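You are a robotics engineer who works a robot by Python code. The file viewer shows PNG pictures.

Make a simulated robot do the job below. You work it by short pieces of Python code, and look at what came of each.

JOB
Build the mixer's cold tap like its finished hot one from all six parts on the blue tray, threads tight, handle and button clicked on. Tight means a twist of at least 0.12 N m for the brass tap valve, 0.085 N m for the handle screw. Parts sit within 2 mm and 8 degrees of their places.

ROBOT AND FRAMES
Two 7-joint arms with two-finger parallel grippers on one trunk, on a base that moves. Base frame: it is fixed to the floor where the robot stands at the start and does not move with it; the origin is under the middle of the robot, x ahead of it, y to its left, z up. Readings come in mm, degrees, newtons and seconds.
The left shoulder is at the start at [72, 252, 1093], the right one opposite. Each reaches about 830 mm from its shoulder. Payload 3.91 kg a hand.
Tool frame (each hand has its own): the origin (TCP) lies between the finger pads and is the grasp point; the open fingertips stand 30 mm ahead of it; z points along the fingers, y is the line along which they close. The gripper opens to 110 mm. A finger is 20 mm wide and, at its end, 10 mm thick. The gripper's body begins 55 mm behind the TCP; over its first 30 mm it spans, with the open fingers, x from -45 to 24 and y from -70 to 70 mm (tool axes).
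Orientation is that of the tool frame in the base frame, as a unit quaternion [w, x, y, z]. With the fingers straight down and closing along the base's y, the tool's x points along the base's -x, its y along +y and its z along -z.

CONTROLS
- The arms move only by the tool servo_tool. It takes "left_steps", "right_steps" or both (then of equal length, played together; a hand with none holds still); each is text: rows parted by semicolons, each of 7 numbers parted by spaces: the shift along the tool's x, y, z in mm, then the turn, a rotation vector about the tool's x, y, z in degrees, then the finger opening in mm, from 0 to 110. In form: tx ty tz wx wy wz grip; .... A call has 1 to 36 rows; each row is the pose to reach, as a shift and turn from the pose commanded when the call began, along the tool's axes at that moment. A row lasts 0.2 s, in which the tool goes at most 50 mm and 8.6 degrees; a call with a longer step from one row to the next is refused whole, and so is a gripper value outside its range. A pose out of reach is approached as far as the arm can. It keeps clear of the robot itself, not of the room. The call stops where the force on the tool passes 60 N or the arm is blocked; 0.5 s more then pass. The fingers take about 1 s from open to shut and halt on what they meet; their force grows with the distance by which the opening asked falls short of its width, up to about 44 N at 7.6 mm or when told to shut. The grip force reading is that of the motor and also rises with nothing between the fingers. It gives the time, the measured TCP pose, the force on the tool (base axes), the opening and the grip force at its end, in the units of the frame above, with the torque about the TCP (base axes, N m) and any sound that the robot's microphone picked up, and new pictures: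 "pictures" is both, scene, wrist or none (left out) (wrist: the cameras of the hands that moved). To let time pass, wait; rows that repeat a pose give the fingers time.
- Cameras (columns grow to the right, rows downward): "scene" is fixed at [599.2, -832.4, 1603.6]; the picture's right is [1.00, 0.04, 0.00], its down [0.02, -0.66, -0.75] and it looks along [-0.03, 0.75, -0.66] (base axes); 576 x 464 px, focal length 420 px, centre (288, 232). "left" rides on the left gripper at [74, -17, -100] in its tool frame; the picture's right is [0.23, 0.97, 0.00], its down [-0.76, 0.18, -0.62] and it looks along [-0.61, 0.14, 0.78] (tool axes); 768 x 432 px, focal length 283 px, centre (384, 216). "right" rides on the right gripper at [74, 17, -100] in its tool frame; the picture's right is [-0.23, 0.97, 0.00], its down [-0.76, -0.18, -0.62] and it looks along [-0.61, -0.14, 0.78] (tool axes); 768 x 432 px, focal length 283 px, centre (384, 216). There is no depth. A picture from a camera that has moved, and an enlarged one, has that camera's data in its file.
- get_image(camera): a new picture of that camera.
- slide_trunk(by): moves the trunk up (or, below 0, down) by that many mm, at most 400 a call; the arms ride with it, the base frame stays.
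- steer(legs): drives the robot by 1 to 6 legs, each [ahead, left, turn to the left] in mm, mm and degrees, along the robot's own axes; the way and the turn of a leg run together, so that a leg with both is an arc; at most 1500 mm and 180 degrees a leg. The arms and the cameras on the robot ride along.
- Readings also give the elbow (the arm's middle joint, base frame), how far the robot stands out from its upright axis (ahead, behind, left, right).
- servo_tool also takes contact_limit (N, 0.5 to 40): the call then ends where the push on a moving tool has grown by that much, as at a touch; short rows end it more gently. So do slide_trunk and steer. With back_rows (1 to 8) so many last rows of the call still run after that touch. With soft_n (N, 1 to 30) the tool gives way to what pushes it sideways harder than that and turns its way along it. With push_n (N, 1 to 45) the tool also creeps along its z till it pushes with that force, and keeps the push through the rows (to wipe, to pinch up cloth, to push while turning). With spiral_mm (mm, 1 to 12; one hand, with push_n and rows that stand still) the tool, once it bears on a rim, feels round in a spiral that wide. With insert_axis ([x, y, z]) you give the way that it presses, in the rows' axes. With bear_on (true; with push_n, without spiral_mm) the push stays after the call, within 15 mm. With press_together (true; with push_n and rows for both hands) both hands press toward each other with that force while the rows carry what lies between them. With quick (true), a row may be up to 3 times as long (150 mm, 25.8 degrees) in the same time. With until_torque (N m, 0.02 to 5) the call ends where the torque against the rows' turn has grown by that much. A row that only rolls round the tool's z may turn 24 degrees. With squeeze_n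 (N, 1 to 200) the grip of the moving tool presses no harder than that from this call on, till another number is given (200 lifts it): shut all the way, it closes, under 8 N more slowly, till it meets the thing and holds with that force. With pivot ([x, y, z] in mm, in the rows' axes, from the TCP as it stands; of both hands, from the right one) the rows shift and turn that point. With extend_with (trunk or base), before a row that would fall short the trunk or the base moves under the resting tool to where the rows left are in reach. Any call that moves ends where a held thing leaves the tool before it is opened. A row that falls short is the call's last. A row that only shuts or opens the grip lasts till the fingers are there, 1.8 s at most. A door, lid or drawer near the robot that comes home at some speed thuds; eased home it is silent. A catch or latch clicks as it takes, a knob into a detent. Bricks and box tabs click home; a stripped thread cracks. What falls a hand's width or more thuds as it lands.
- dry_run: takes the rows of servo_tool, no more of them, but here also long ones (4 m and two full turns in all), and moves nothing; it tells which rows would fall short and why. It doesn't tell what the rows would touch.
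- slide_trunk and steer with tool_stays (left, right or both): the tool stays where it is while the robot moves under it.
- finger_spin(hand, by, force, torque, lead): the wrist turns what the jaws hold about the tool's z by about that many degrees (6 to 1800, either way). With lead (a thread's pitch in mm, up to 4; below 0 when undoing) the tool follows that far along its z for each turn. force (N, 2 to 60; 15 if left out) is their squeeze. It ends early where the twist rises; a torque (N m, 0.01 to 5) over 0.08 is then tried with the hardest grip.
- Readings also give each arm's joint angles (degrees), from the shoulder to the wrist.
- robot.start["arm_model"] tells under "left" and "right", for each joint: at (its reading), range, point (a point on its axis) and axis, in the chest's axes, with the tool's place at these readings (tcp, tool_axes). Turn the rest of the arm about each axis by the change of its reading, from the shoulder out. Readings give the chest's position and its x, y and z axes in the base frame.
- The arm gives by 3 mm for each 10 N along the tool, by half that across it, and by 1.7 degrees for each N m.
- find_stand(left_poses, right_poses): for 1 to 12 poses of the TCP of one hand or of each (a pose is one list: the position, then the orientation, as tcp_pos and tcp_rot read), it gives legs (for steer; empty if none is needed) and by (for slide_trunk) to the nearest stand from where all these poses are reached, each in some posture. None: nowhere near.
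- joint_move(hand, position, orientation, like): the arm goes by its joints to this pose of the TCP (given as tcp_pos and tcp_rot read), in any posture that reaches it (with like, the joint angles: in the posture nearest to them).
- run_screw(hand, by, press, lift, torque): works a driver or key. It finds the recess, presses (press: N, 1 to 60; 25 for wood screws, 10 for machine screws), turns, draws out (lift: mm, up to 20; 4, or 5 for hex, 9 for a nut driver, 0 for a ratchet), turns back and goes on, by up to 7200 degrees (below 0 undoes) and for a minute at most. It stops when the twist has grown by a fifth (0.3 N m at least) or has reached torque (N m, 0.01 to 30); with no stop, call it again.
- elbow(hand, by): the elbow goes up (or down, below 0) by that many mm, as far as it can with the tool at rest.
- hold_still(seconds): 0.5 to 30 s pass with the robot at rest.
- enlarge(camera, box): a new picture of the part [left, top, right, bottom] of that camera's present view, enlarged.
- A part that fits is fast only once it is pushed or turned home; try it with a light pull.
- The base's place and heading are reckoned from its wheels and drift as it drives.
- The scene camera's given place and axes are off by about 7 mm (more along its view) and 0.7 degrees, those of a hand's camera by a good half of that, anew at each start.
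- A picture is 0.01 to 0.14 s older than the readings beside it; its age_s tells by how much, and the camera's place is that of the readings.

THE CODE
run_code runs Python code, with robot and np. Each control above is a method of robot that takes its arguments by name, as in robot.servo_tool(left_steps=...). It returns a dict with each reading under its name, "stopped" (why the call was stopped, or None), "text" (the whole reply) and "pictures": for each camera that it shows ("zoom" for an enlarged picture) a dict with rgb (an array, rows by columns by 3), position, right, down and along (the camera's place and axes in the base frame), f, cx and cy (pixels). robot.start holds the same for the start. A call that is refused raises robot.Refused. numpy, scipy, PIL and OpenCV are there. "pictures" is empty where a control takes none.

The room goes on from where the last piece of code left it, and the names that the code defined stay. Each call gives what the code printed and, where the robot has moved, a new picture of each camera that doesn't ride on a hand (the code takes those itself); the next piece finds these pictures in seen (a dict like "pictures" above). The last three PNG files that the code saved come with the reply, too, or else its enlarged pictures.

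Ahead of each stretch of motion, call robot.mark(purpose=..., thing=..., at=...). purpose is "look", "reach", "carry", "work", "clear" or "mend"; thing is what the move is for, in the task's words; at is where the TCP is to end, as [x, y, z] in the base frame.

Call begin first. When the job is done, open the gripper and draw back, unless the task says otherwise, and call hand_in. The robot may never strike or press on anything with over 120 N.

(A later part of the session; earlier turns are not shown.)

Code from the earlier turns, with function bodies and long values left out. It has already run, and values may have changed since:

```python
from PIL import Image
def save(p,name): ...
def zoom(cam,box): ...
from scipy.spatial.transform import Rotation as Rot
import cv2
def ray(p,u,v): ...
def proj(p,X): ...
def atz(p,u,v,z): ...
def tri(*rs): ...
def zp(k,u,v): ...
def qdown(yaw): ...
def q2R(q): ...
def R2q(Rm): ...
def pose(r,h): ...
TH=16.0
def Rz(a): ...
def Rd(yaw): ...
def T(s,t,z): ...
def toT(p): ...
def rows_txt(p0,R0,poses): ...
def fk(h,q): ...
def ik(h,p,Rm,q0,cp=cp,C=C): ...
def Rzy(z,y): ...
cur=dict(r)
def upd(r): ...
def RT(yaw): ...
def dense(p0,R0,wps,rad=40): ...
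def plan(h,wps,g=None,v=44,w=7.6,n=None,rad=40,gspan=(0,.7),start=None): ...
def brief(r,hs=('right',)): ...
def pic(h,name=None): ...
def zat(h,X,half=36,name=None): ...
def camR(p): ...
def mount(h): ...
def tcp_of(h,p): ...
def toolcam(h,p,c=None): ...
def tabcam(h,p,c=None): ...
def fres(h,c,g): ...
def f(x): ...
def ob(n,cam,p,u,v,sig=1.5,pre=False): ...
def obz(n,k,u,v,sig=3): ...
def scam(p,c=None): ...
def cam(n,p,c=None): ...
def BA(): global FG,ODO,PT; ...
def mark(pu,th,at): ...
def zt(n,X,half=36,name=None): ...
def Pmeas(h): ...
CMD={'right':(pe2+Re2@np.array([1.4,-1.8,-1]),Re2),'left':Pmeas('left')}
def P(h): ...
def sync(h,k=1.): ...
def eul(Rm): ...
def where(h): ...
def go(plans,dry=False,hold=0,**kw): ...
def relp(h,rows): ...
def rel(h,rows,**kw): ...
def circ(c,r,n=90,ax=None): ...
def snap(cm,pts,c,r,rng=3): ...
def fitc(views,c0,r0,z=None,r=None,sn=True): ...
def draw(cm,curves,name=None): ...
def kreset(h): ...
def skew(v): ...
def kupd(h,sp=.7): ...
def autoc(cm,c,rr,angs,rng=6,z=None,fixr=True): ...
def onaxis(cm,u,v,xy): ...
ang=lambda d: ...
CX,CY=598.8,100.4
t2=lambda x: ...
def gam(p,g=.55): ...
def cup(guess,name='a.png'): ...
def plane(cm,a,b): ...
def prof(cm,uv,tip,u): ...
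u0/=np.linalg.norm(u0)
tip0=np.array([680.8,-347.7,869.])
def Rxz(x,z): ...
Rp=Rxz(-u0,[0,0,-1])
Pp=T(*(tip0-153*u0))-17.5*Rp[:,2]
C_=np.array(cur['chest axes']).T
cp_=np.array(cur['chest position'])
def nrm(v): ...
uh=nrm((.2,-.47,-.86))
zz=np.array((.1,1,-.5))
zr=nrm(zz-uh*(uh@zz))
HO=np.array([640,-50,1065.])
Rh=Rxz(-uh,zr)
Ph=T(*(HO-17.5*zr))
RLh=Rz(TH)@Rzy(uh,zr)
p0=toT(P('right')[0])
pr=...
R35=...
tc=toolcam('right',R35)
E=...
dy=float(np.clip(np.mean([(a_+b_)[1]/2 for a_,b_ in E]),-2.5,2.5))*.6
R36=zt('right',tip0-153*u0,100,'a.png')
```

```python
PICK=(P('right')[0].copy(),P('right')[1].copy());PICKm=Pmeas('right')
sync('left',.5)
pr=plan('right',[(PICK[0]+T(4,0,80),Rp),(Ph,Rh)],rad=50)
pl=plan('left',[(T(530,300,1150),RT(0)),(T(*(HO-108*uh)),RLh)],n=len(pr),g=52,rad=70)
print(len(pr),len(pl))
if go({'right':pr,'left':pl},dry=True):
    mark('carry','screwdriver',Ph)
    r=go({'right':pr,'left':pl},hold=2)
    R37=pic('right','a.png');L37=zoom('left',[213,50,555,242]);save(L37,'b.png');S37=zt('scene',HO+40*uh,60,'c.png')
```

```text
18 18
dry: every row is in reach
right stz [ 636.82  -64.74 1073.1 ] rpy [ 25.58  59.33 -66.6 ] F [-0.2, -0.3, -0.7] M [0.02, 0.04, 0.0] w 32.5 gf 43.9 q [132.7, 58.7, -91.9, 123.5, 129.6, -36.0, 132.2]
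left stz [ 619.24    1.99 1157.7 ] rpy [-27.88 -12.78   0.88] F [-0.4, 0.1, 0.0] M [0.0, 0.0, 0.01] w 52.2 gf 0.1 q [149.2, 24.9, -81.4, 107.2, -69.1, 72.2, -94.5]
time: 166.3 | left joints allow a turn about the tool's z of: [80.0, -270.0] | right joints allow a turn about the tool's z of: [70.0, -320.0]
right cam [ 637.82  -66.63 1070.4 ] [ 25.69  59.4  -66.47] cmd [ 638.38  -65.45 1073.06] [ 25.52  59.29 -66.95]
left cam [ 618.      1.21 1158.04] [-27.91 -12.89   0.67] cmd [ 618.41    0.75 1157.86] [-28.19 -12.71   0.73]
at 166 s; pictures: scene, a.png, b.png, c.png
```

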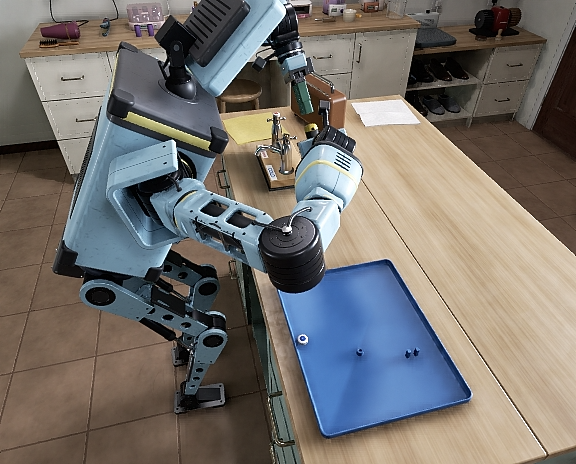

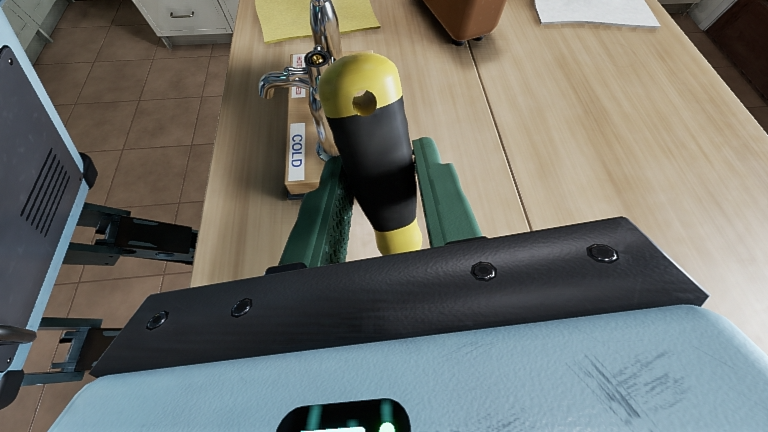

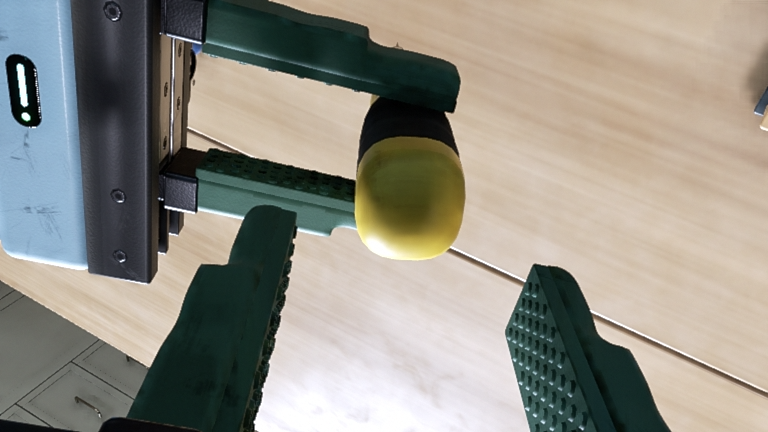

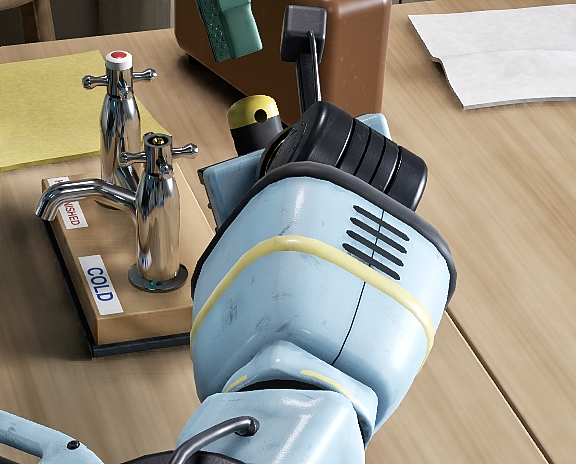

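```python
L38=zoom('left',[290,60,490,172]);tc=toolcam('left',L38)
def sq(z,a=16.3,b=15,n=2.6,m=40):
    t=np.linspace(0,2*np.pi,m);return np.c_[a*np.sign(np.cos(t))*np.abs(np.cos(t))**(2/n),b*np.sign(np.sin(t))*np.abs(np.sin(t))**(2/n),0*t+z]
draw(tc,[sq(108-35),[[0,0,261],[0,0,54]],[[sx*17.1,12.5,108+sz*9.75] for sx in(1,-1) for sz in (1,-1)]],'a.png')
print(atz(toolcam('left',L37),398,46,261))
R38=zoom('right',[206,46,562,246]);print(R38['cx'],R38['cy'],R36['cx'],R36['cy']);save(R38,'b.png')
```

```text
[  2.98   0.07 261.  ]
384.0 367.0 390.5 304.4
at 166 s; pictures: a.png, b.png
```

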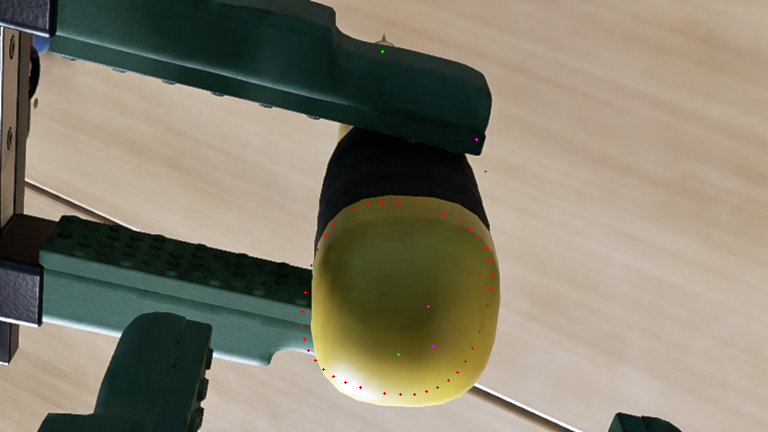

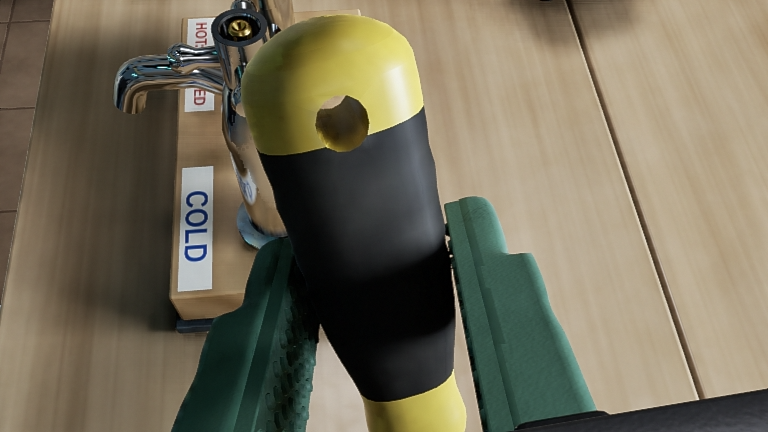

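```python
p,Rm=P('left');Rg=Rm@Rot.from_rotvec([0,.3,0],degrees=True).as_matrix();pg=p+Rm@np.array([1.3,.8,83])
mark('reach','screwdriver',pg)
r=go({'left':plan('left',[(pg,Rg)],g=40,v=20,gspan=(.5,1))},hold=1);brief(r,('right',))
L39=zoom('left',[250,60,520,260]);save(L39,'a.png');L39z=zoom('left',[330,65,458,137]);save(L39z,'b.png')
tc=toolcam('left',L39z);draw(tc,[[[0,0,z] for z in np.arange(78,179,10)]],'b.png')
tc=toolcam('left',L39);draw(tc,[sq(25-35),[[sx*17.1,12.5,25+sz*9.75] for sx in(1,-1) for sz in (1,-1)]],'a.png');
```

```text
left stz [ 632.45  -38.62 1084.9 ] rpy [-28.13 -12.51   0.37] F [0.8, -0.2, 0.4] M [-0.01, -0.02, 0.01] w 40.4 gf 0.1 q [143.5, 19.4, -87.5, 107.8, -78.0, 64.6, -91.1]
time: 168.1 | left joints allow a turn about the tool's z of: [80.0, -270.0]
left cam [ 632.57  -38.56 1085.45] [-28.03 -12.54   0.28] cmd [ 633.81  -37.56 1085.84] [-28.16 -12.45   0.59]
right stz [ 636.87  -64.96 1073.2 ] rpy [ 25.58  59.33 -66.6 ] F [-0.2, 0.6, -0.7] M [0.02, 0.01, -0.05] w 32.5 gf 44.1 q [132.8, 58.7, -91.8, 123.4, 129.7, -36.1, 132.2]
time: 168.1 | left joints allow a turn about the tool's z of: [80.0, -270.0]
at 168 s; pictures: scene, b.png, a.png
```

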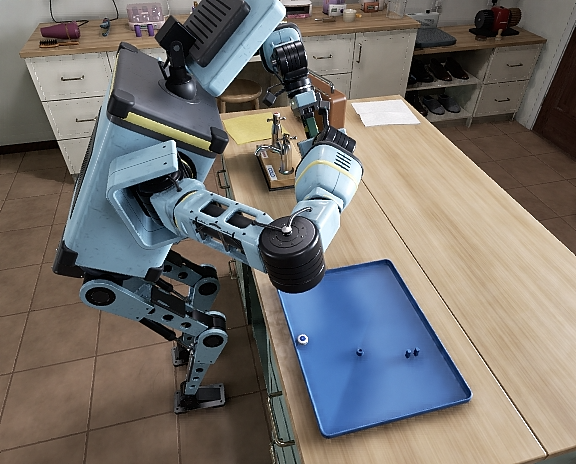

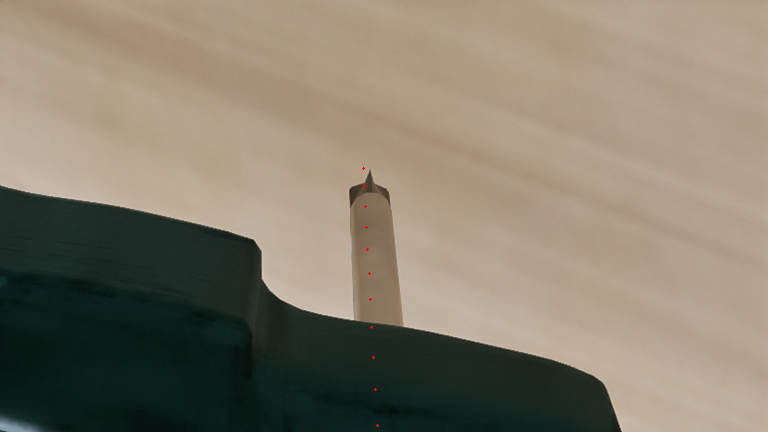

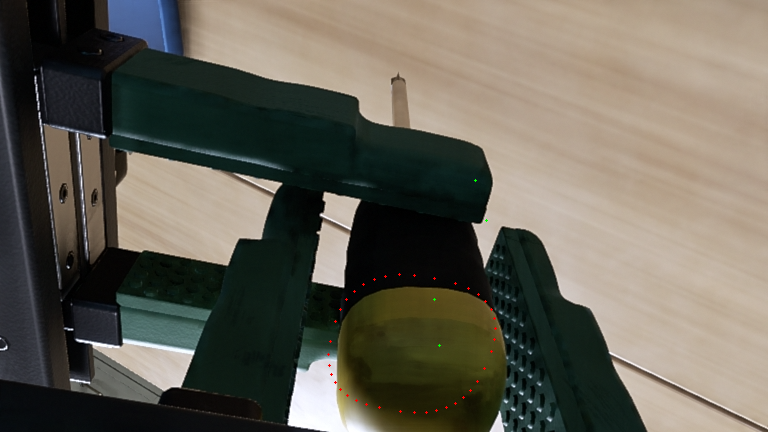

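```python
r=rel('left',[[-.7,.9,0,0,.2,0,38],[-.7,.9,0,0,.2,0,0]],squeeze_n=200);brief(r,('right',))
HOL=(P('left')[0].copy(),P('left')[1].copy());HOLm=Pmeas('left');HORm=Pmeas('right')
L40=zoom('left',[250,60,520,260])
if 25<r['left_width']<35 and r['left_grip_force']>35:
    mark('clear','screwdriver',P('right')[0]-40*P('right')[1][:,2])
    r=rel('right',[[0,0,0,0,0,0,50],[0,0,-5,0,0,0,56],[0,0,-18,0,0,0,56],[0,0,-32,0,0,0,56],[0,0,-40,0,0,0,56]]);brief(r,('left',))
L41=zoom('left',[250,60,520,260]);L41z=zoom('left',[330,75,458,147])
draw(toolcam('left',L41z),[[[0,0,z] for z in np.arange(78,179,10)]],'b.png');draw(toolcam('left',L41),[sq(-10)],'a.png');R41=pic('right','c.png')
```

```text
left stz [ 633.57  -37.28 1084.4 ] rpy [-27.86 -12.41   0.41] F [-0.9, 0.4, 0.0] M [0.06, 0.01, -0.06] w 28.8 gf 44.5 q [143.4, 19.6, -87.5, 107.9, -78.0, 64.7, -91.3]
time: 169.0 | left joints allow a turn about the tool's z of: [80.0, -280.0]
left cam [ 633.69  -36.92 1085.45] [-27.97 -12.51   0.22] cmd [ 634.57  -36.76 1085.58] [-28.14 -12.27   0.49]
right stz [ 637.19  -65.26 1073.2 ] rpy [ 25.58  59.51 -66.73] F [0.5, 0.2, 0.2] M [-0.02, 0.05, -0.03] w 32.5 gf 43.3 q [132.8, 58.7, -91.8, 123.4, 129.6, -36.1, 132.2]
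time: 169.0 | left joints allow a turn about the tool's z of: [80.0, -280.0]
right stz [ 633.64 -101.59 1092.2 ] rpy [ 25.58  59.51 -66.73] F [1.0, 0.0, -0.4] M [0.0, -0.01, -0.02] w 56.3 gf 0.0 q [132.6, 64.2, -87.9, 122.8, 134.5, -42.6, 128.5]
time: 170.7 | right joints allow a turn about the tool's z of: [70.0, -320.0]
right cam [ 634.25 -102.22 1090.83] [ 25.85  59.27 -66.44] cmd [ 634.67 -100.75 1091.5 ] [ 25.52  59.29 -66.95]
left stz [ 633.98  -37.29 1084.2 ] rpy [-27.86 -12.41   0.41] F [-0.2, -0.2, -0.1] M [-0.01, 0.07, -0.01] w 28.8 gf 44.0 q [143.4, 19.6, -87.5, 107.8, -78.0, 64.7, -91.3]
time: 170.7 | right joints allow a turn about the tool's z of: [70.0, -320.0]
at 171 s; pictures: scene, b.png, a.png, c.png
```

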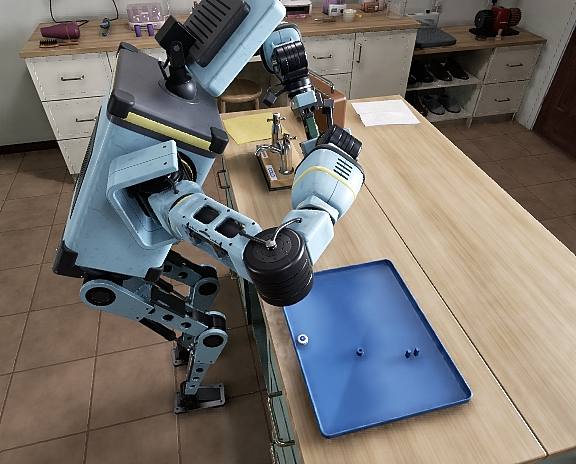

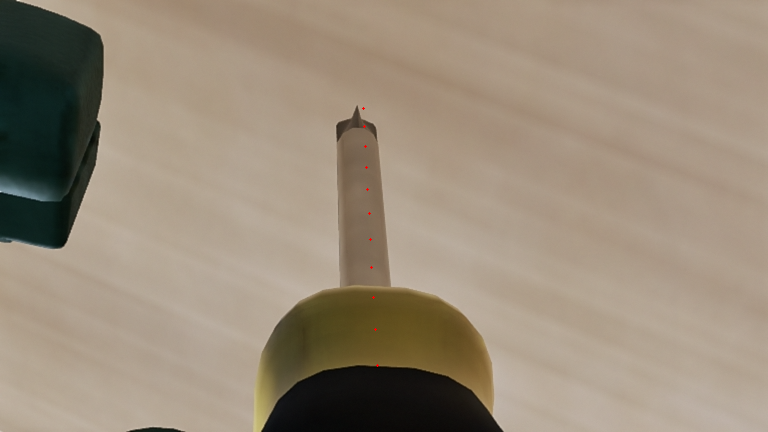

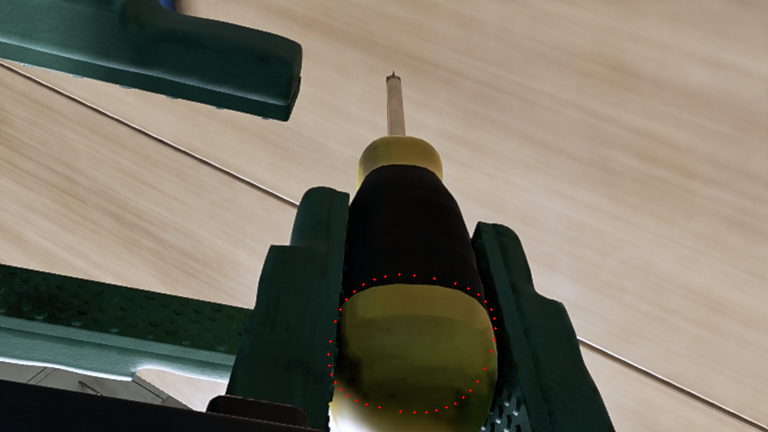

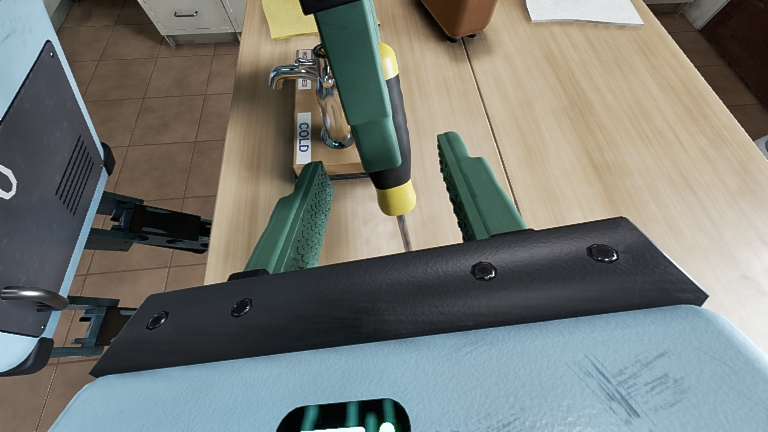

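```python
CX,CY=598.9,100.6
pl=plan('left',[(T(640,45,1175),Rot.from_matrix([P('left')[1],RT(70)]).mean([.5,.5]).as_matrix()),(T(615,90,1216),RT(75)),(T(CX,CY,1214),RT(90)),(T(CX,CY,1203),RT(90))],rad=30,v=30)
for p_,R_,_ in pl: print(toT(p_).round(),toT(p_+178*R_[:,2]).round())
ok=go({'left':pl},dry=True)
```

```text
[ 635.  -32. 1090.] [ 670. -114.  936.]
[ 636.  -22. 1102.] [672. -97. 945.]
[ 637.   -6. 1119.] [674. -73. 958.]
[ 638.    9. 1136.] [675. -48. 972.]
[ 639.   25. 1153.] [674. -23. 986.]
[ 638.   39. 1168.] [671.  -1. 997.]
[ 636.   49. 1178.] [ 665.   17. 1006.]
[ 632.   58. 1187.] [ 658.   34. 1012.]
[ 628.   66. 1194.] [ 649.   49. 1018.]
[ 624.   74. 1201.] [ 639.   63. 1024.]
[ 620.   80. 1207.] [ 628.   75. 1029.]
[ 616.   86. 1211.] [ 617.   85. 1033.]
[ 608.   95. 1215.] [ 608.   95. 1037.]
[ 602.   98. 1214.] [ 602.   98. 1036.]
[ 599.  101. 1208.] [ 599.  101. 1030.]
[ 599.  101. 1203.] [ 599.  101. 1025.]
dry: every row is in reach
at 171 s; pictures: scene
```

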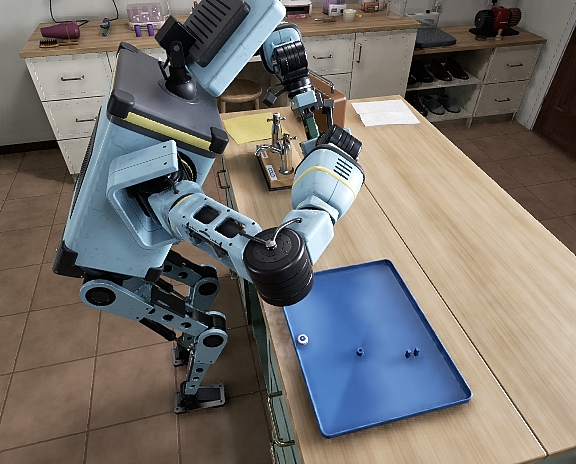

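```python
mark('carry','screwdriver',T(CX,CY,1200))
r=go({'left':pl},hold=3)
L42=zt('left',[CX,CY,1020],18,'a.png');R42=zt('right',[CX,CY,1022],22,'b.png');S42=zt('scene',[CX,CY,1025],12,'c.png')
```

```text
left stz [ 598.84  102.82 1202.  ] rpy [ 0.    0.   90.01] F [0.2, -0.3, -0.7] M [-0.01, 0.02, 0.0] w 28.8 gf 44.5 q [163.3, 23.9, -91.0, 94.8, -48.9, 102.2, -15.2]
time: 174.6 | left joints allow a turn about the tool's z of: [160.0, -190.0]
left cam [ 597.48  102.01 1203.96] [-0.   -0.05 89.9 ] cmd [ 598.9  100.6 1203. ] [ 0.  0. 90.]
at 175 s; pictures: scene, a.png, b.png, c.png
```

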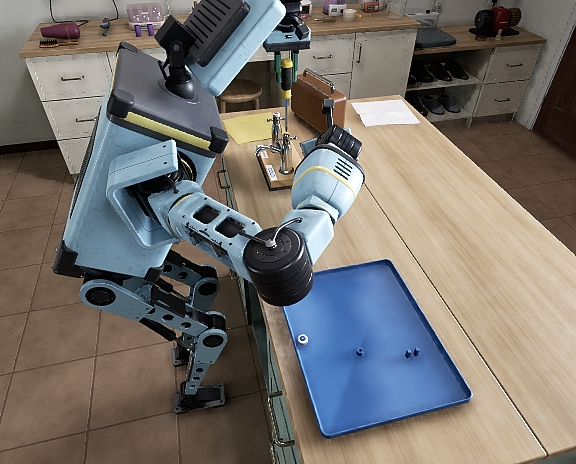

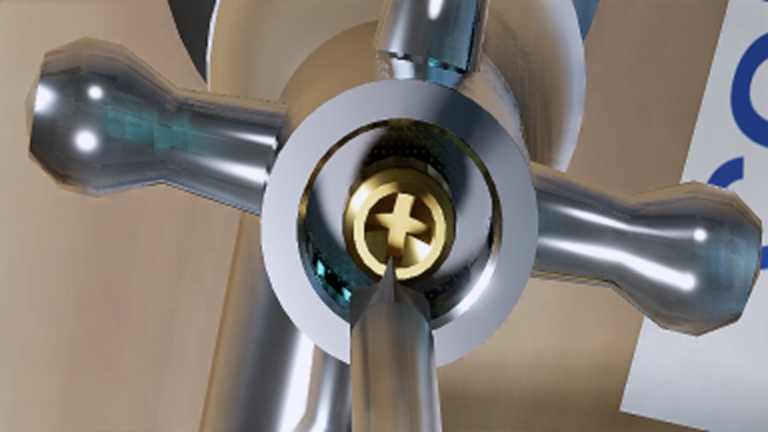

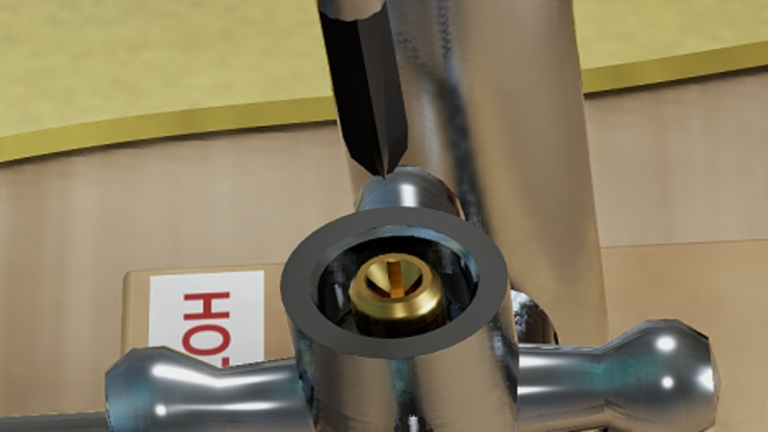

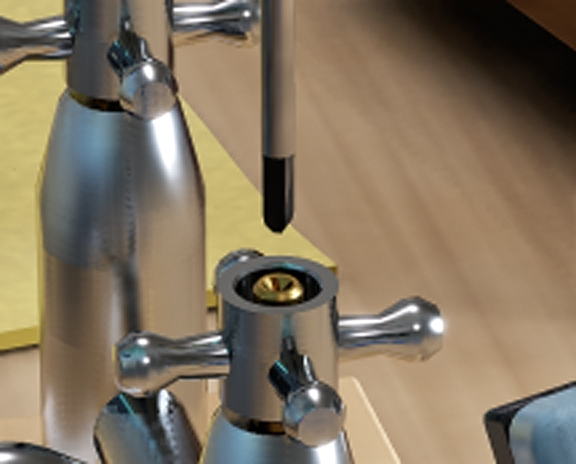

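```python
cl,cr,c3=cam('left',L42),cam('right',R42),cam('scene',S42)
hd=tri(ray(cl,400,233),ray(cr,395,272),ray(c3,278,284));tp=tri(ray(cl,391,262),ray(cr,384,176),ray(c3,278,232));print(hd,tp,tp[0]-hd[0])
rg=tri(ray(cl,399,224),ray(cr,395,283),ray(c3,278,283));print(hd[0]-rg[0])
print([ang(atz(cl,*a_,1013)-atz(cl,*b_,1013)) for a_,b_ in[((406,194),(395,252)),((428,230),(374,217))]])
```

```text
(array([ 598.18,  102.65, 1014.6 ]), [0.77, 0.3, 0.47]) (array([ 598.69,  102.57, 1024.54]), [0.35, 0.52, 0.32]) [ 0.52 -0.08  9.94]
[-0.02  0.69 -0.  ]
[np.float64(-87.6), np.float64(-179.6)]
at 175 s; pictures: none, as the robot has not moved
```

```python
mark('work','handle screw',T(CX,CY,1187))
p,Rm=P('left')
r=go({'left':[(p+T(-.2,-.15,-2),Rm,0),(p+T(-.4,-.3,-4.5),Rm,0)]})
r=upd(robot.run_screw(hand='left',by=2400,press=10,lift=4,torque=.13));brief(r,('left',));sync('left');where('left')
L43=zt('left',[CX,CY,1015],18,'a.png');R43=zt('right',[CX,CY,1022],22,'b.png');S43=zt('scene',[CX,CY,1025],12,'c.png')
```

```text
left stz [ 597.74  101.16 1199.1 ] rpy [ 0.    0.   90.01] F [-0.3, -0.3, -0.6] M [0.0, -0.01, -0.01] w 28.8 gf 43.7 q [162.9, 24.3, -91.1, 95.8, -49.1, 101.6, -14.8]
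time: 175.3 | left joints allow a turn about the tool's z of: [160.0, -190.0]
left cam [ 597.65  101.24 1197.91] [ 0.07  0.01 89.85] cmd [ 598.5  100.3 1198.5] [ 0.  0. 90.]
left stz [ 598.97  101.12 1194.2 ] rpy [  0.18   0.27 -37.32] F [0.3, 0.0, -0.8] M [0.01, 0.0, 0.01] w 28.8 gf 43.9 q [144.4, 21.1, -67.6, 96.2, -61.2, 116.3, -131.0]
time: 232.2 | turned: 383.0
left cam [ 598.1   101.12 1194.61] [  0.24   0.29 -37.47] cmd [ 598.54  101.12 1194.4 ] [  0.21   0.28 -37.4 ]
at 232 s; pictures: scene, a.png, b.png, c.png
```

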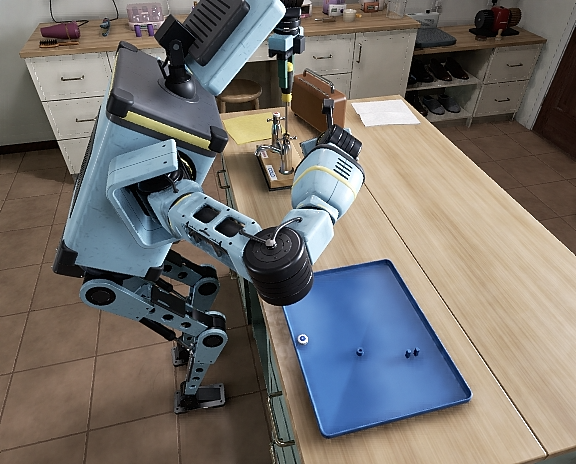

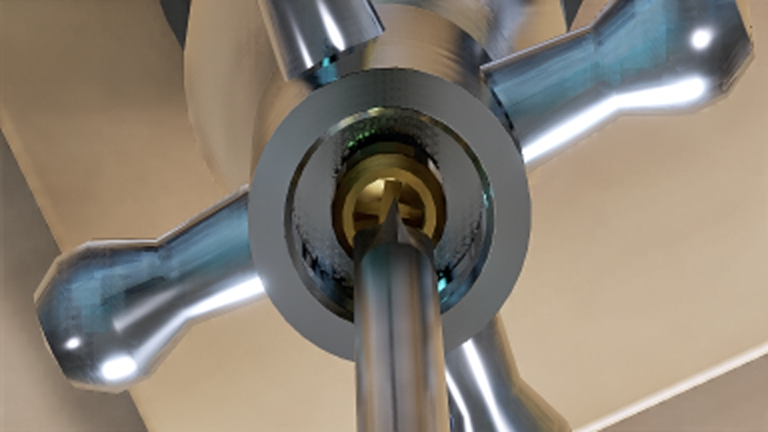

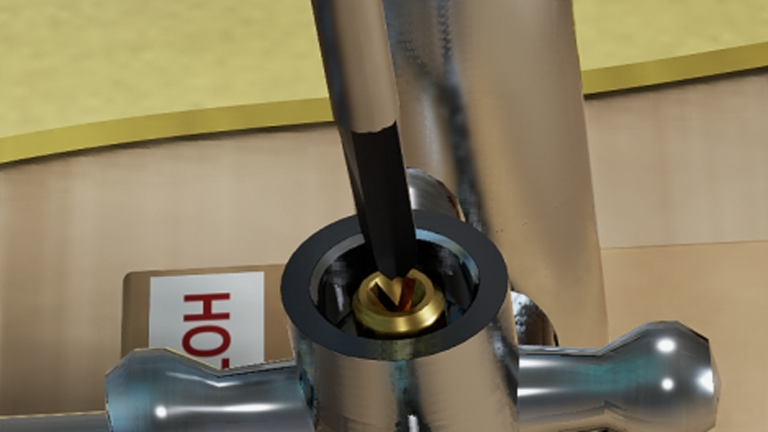

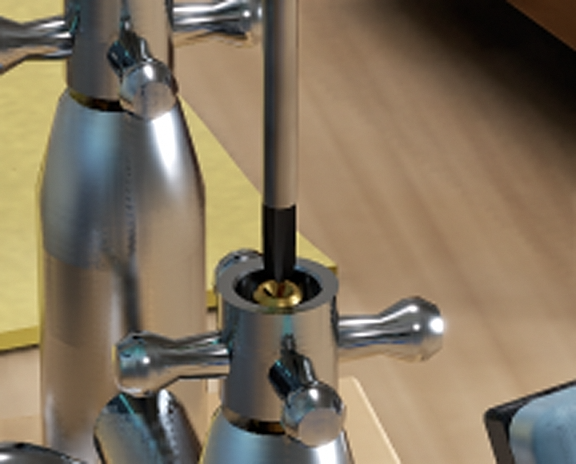

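```python
print(onaxis(cam('right',R43),399,290,atz(cam('right',R43),395,284,1015)))
r=upd(robot.run_screw(hand='left',by=2000,press=10,lift=4,torque=.13));brief(r,('left',));sync('left');where('left')
L44=zt('left',[CX,CY,1015],18,'a.png');R44=zt('right',[CX,CY,1022],22,'b.png')
```

```text
[ 598.7   100.29 1014.34]
left stz [ 596.37  102.18 1186.9 ] rpy [-0.23  0.26 82.11] F [-0.4, 1.0, 1.1] M [-0.01, 0.05, -0.02] w 28.8 gf 44.3 q [148.2, 23.1, -73.4, 97.6, -58.8, 111.2, -13.7]
time: 278.1 | turned: 893.0 | stopped: the twist has grown
left cam [ 598.    101.73 1186.91] [-0.2   0.26 81.92] cmd [ 597.18  101.96 1186.9 ] [-0.21  0.26 82.02]
at 278 s; pictures: scene, a.png, b.png
```

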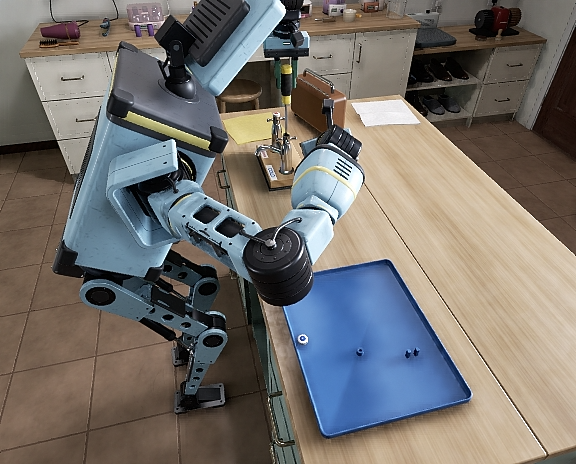

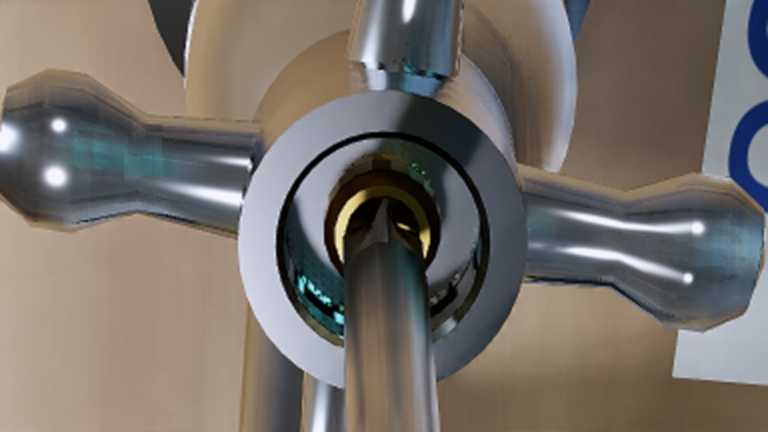

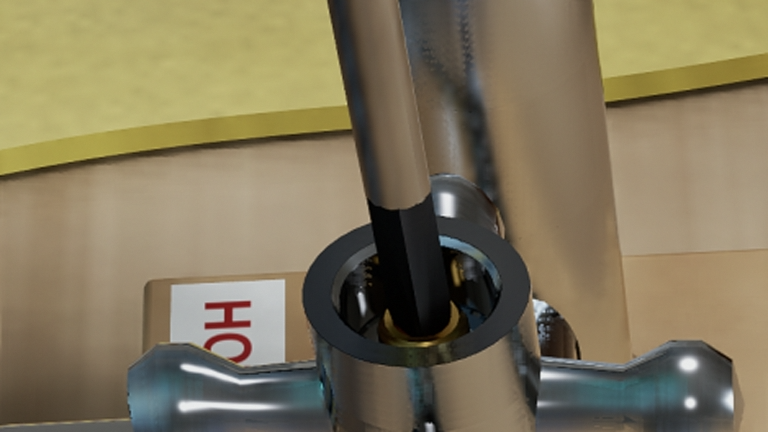

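```python
print(r['text'][-400:])
r=rel('left',[[0,0,0,0,0,0,0]]*4+[[0,0,0,0,0,a,0] for a in np.arange(.6,15.1,.6)],push_n=10,until_torque=.11)
L45=zt('left',[CX,CY,1015],18,'a.png');R45=zt('right',[CX,CY,1022],22,'b.png')
```

```text
ht_joint angles: [132.4, 64.2, -88.0, 122.9, 134.4, -42.4, 128.4]
right_elbow: [565.3, -376.4, 1132.9]
trunk travel left (down, up): [-358.0, 157.0]
robot x, y, heading: [185.0, 71.9, 16.5]
stands out: [491.0, 305.0, 426.0, 605.0]
chest position: [236.3, 88.4, 1103.9]
chest axes: [[0.8295, 0.2419, -0.5034], [-0.28, 0.96, -0.0001], [0.4832, 0.141, 0.8641]]
turned: 893.0
stopped: the twist has grown
left stz [ 599.21  102.3  1187.3 ] rpy [-0.01  0.32 71.65] F [-1.8, -0.7, -0.2] M [0.0, 0.14, 0.07] w 28.8 gf 44.6 q [146.4, 22.5, -71.3, 97.2, -59.7, 112.9, -23.3]
time: 283.2 | left joints allow a turn about the tool's z of: [150.0, -210.0] | stopped in row 23 (left hand): the torque grew by the amount asked; the commanded pose is now the measured one
left cam [ 600.48  101.   1187.71] [ 0.12  0.33 71.51] cmd [ 599.85  101.65 1187.5 ] [ 0.06  0.33 71.58]
at 283 s; pictures: scene, a.png, b.png
```

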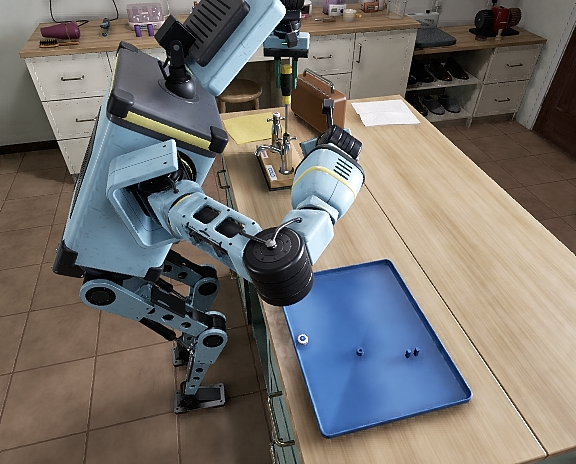

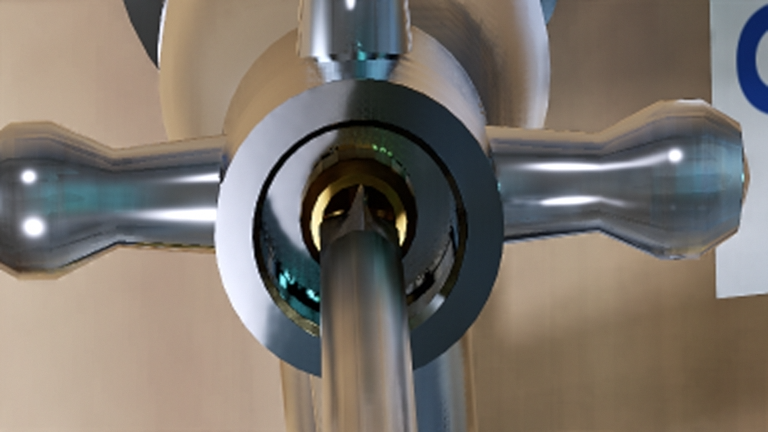

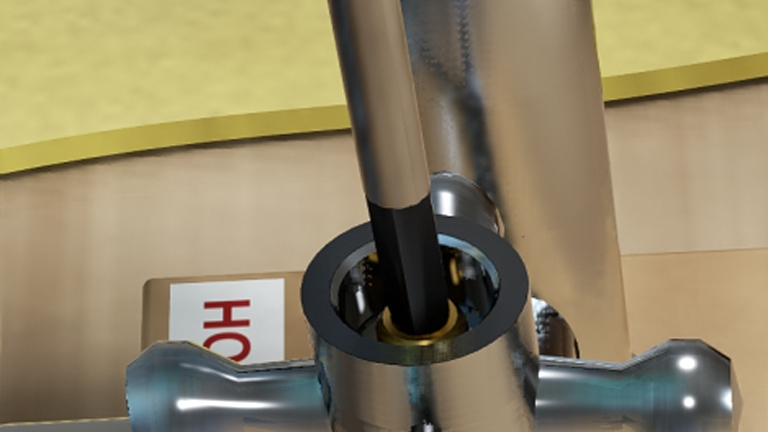

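```python
g_=robot.get_image(camera='left');print(g_.keys(),g_['text'])
def ortho(p,n,c,z,half=6,N=480):
    cm=cam(n,p);g=np.linspace(-half,half,N);S,Tt=np.meshgrid(g,-g);X=np.stack([c[0]+S,c[1]+Tt,0*S+z],-1);uv=proj(cm,X).astype(np.float32)-.5
    return cv2.remap(gam(p,.5),uv[...,0],uv[...,1],cv2.INTER_CUBIC)
ims=[]
for p_,uv in[(L44,(383,239)),(L45,(360,228))]:
    c_=atz(cam('left',p_),*uv,1015.2);ims.append(ortho(p_,'left',c_,1011.4))
im2=[cv2.resize(gam(p_,.5)[265:385,360:480],(480,480),interpolation=cv2.INTER_CUBIC) for p_ in(R44,R45)]
Image.fromarray(np.vstack([np.hstack(ims),np.hstack(im2)])).save('a.png')
```

```text
dict_keys(['stopped', 'text', 'taken', 'pictures']) taken
at 283 s; pictures: a.png
```

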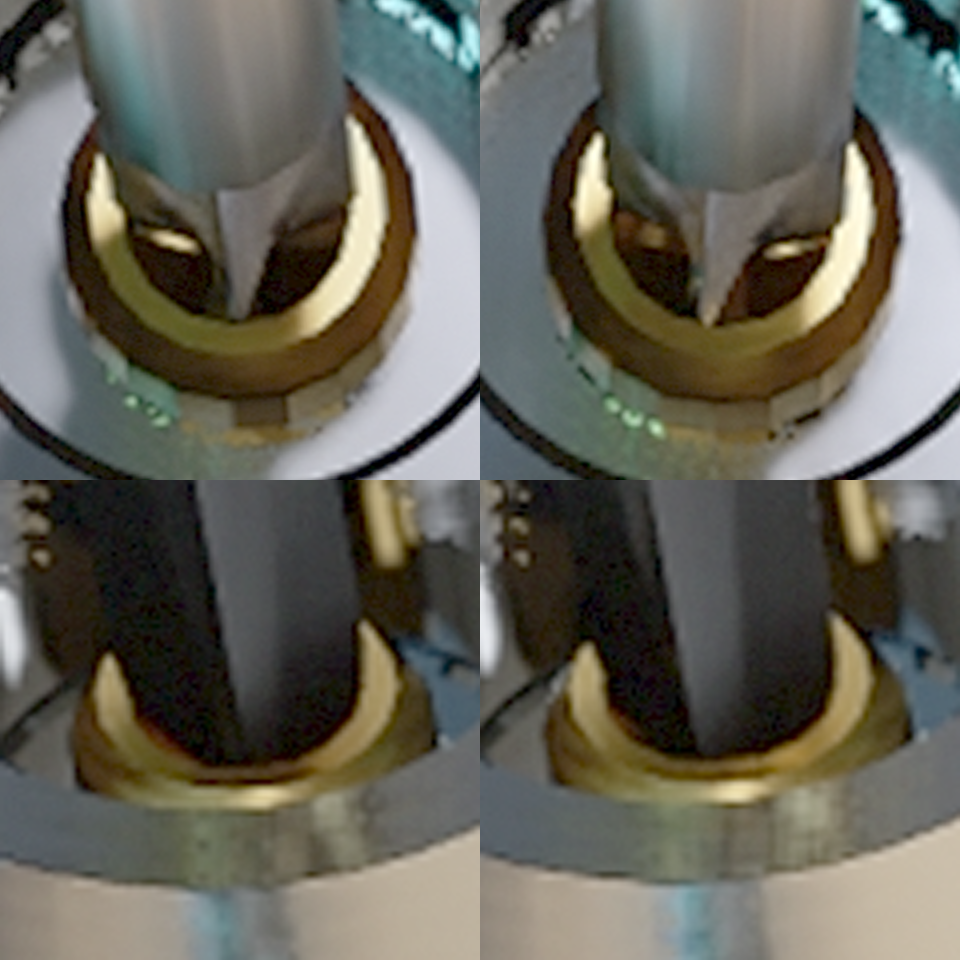

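```python
r=rel('left',[[0,0,0,0,0,0,0]]*3+[[0,0,0,0,0,a,0] for a in (.5,1,1.5,2)],hold=3,push_n=10,until_torque=.14)
L46=zt('left',[CX,CY,1015],18,'b.png');
x=autoc(cam('left',L46),atz(cam('left',L45),360,228,1015.2),11,range(150,400,12),rng=14,z=1015.2)
Image.fromarray(np.hstack([ims[1],ortho(L46,'left',x,1011.4)])).save('a.png')
```

```text
left stz [ 598.03  101.08 1186.7 ] rpy [-0.17  0.32 70.27] F [-0.6, -0.2, 8.6] M [0.06, 0.1, 0.17] w 28.8 gf 43.9 q [146.1, 22.6, -70.9, 97.5, -60.0, 113.0, -24.6]
time: 285.8 | left joints allow a turn about the tool's z of: [140.0, -210.0]
left cam [ 598.55  101.01 1186.93] [-0.21  0.39 70.15] cmd [ 598.29  101.04 1186.82] [-0.19  0.36 70.21]
circle [ 599.58  101.02 1015.2    11.  ] rms 0.33
circle [ 599.57  101.01 1015.2    11.01] rms 0.06
at 286 s; pictures: scene, b.png, a.png
```

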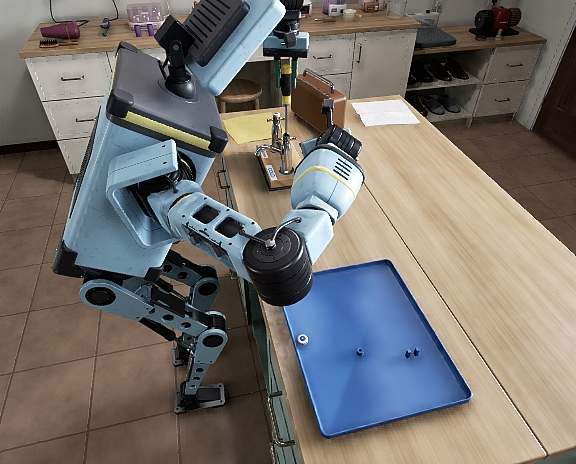

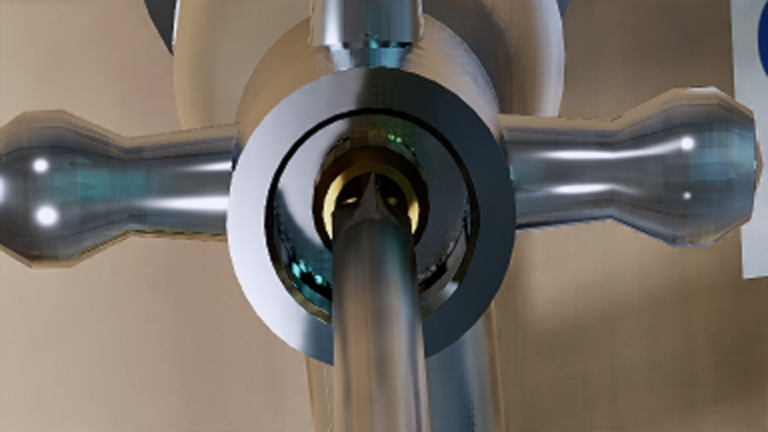

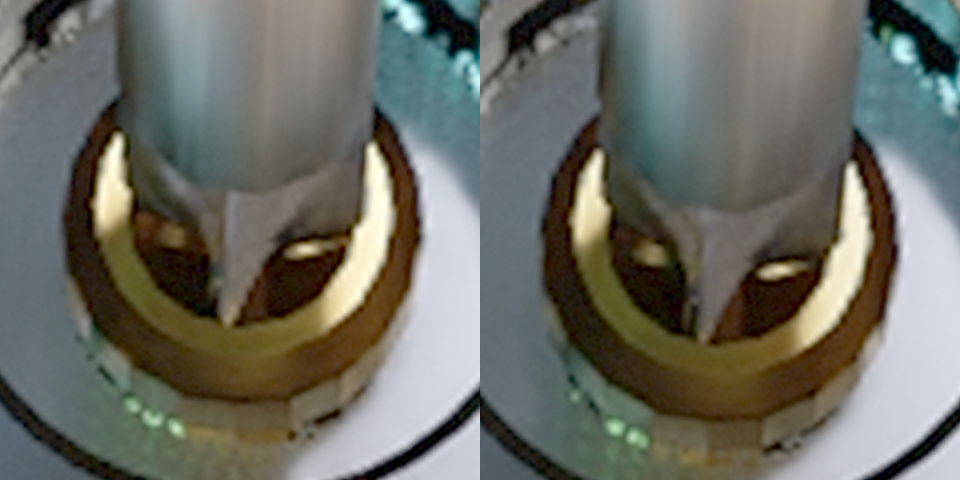

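```python
CMD['left']=(P('left')[0]+[0,0,-2.6],Rz(-.5)@P('left')[1])
p,Rm=P('left');mark('carry','screwdriver',HOLm[0])
first=[(p+[0,0,2],Rz(3)@Rm,0),(p+[0,0,6],Rz(5)@Rm,0),(p+[0,0,13],Rz(5)@Rm,0)]
pl=first+plan('left',[(T(CX,CY,1216),RT(72)),(T(618,88,1216),RT(62)),(T(640,45,1175),Rot.from_matrix([HOLm[1],RT(60)]).mean([.5,.5]).as_matrix()),(HOLm[0],HOLm[1])],rad=30,v=30,start=first[-1][:2])
if go({'left':pl},dry=True):
    r=go({'left':pl},hold=1)
    a_,Ra=Pmeas('left');b_,Rb=Pmeas('right');print('axis in right tool',Rb.T@(a_+25*Ra[:,2]-b_),Rb.T@Ra[:,2]*57.3)
    R47=pic('right','a.png');L47=zoom('left',[250,60,520,260]);save(L47,'b.png');S47=zt('scene',[598,160,1005],22,'c.png')
```

```text
dry: every row is in reach
left stz [ 633.09  -36.41 1084.3 ] rpy [-28.04 -12.64   0.39] F [0.3, -0.5, -1.0] M [0.02, -0.01, -0.01] w 28.8 gf 43.5 q [129.2, 17.4, -72.4, 108.4, -88.5, 78.9, -89.1]
time: 289.6 | left joints allow a turn about the tool's z of: [80.0, -260.0]
left cam [ 631.93  -35.98 1084.34] [-28.09 -12.58   0.33] cmd [ 633.63  -37.1  1084.93] [-27.92 -12.46   0.31]
axis in right tool [ 0.36 -3.21 60.32] [-57.3   -0.39  -0.18]
at 290 s; pictures: scene, a.png, b.png, c.png
```

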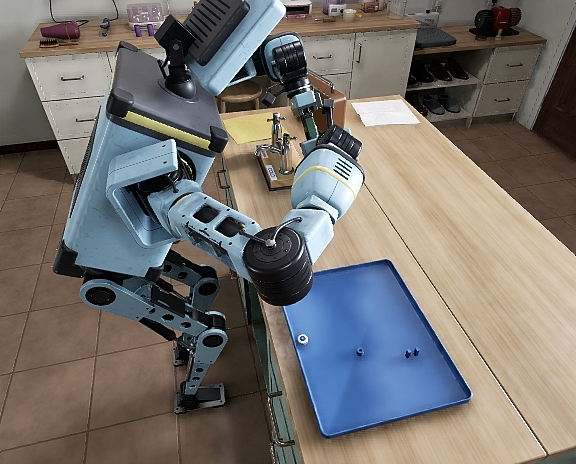

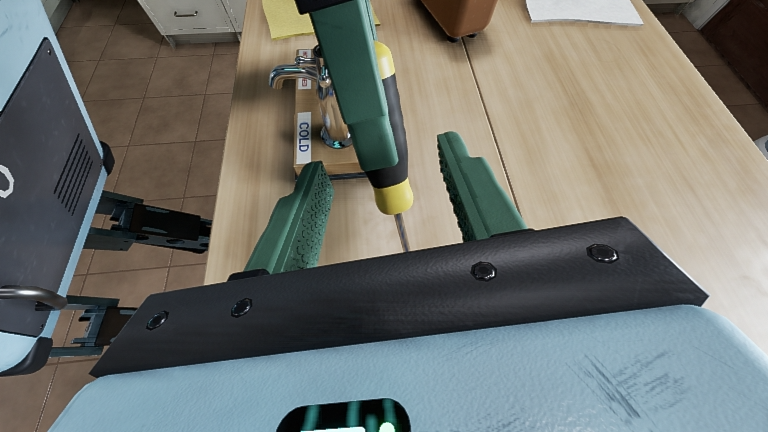

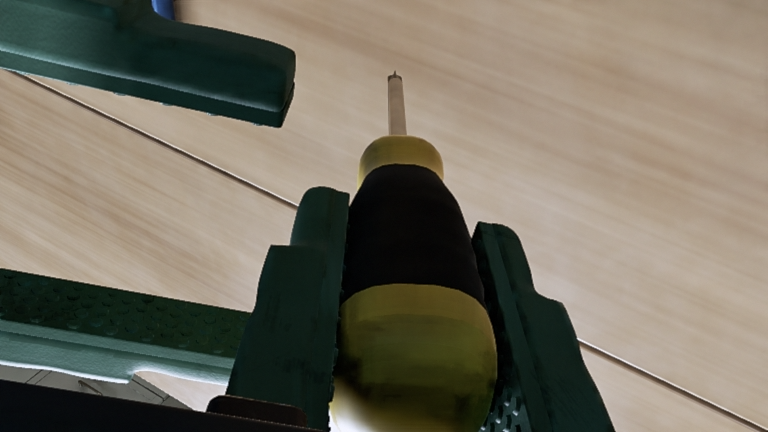

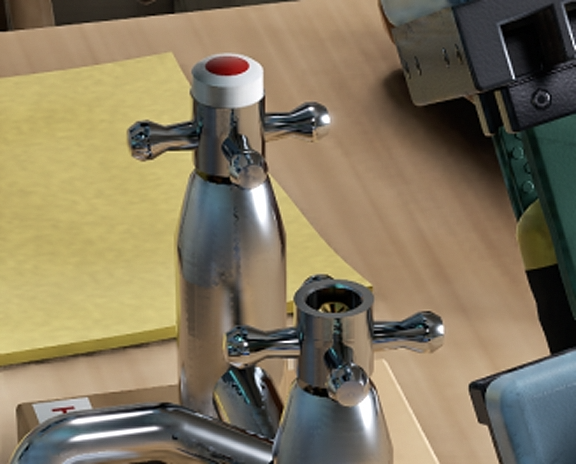

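```python
p,Rm=P('right');pg=p+Rm@np.array([0,-2.2,41.8]);mark('reach','screwdriver',pg)
pr=plan('right',[(pg,Rm)],g=42,v=16,gspan=(.5,1));pr.append((pg,Rm,0))
r=go({'right':pr},squeeze_n=200);brief(r,('left',))
R48=zoom('right',[206,46,562,246]);L48=zoom('left',[250,60,520,260])
Image.fromarray(np.vstack([np.hstack([R38['rgb'],R48['rgb']]),np.hstack([L40['rgb'],L48['rgb']])])).save('a.png')
for p_,e in [(L42,[(98,116),(697,258)]),(L44,[(58,148),(700,252)]),(L46,[(42,189),(690,167)])]:
    print(ang(atz(cam('left',p_),*e[0],1004)-atz(cam('left',p_),*e[1],1004)))
```

```text
right stz [ 636.47  -63.81 1070.7 ] rpy [ 25.58  59.33 -66.6 ] F [-0.5, -1.2, 1.8] M [-0.02, 0.04, 0.07] w 32.2 gf 43.7 q [131.1, 58.5, -90.6, 123.5, 128.4, -36.3, 132.9]
time: 291.6 | right joints allow a turn about the tool's z of: [70.0, -320.0]
right cam [ 636.93  -63.66 1069.82] [ 25.55  59.22 -66.51] cmd [ 636.4   -63.88 1071.75] [ 25.52  59.29 -66.95]
left stz [ 633.34  -36.28 1084.2 ] rpy [-27.93 -12.63   0.49] F [0.0, 0.8, -0.9] M [0.05, 0.0, 0.02] w 28.5 gf 44.0 q [129.2, 17.4, -72.4, 108.4, -88.5, 78.9, -89.0]
time: 291.6 | right joints allow a turn about the tool's z of: [70.0, -320.0]
0.6
-3.5
-4.8
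at 292 s; pictures: scene, a.png
```

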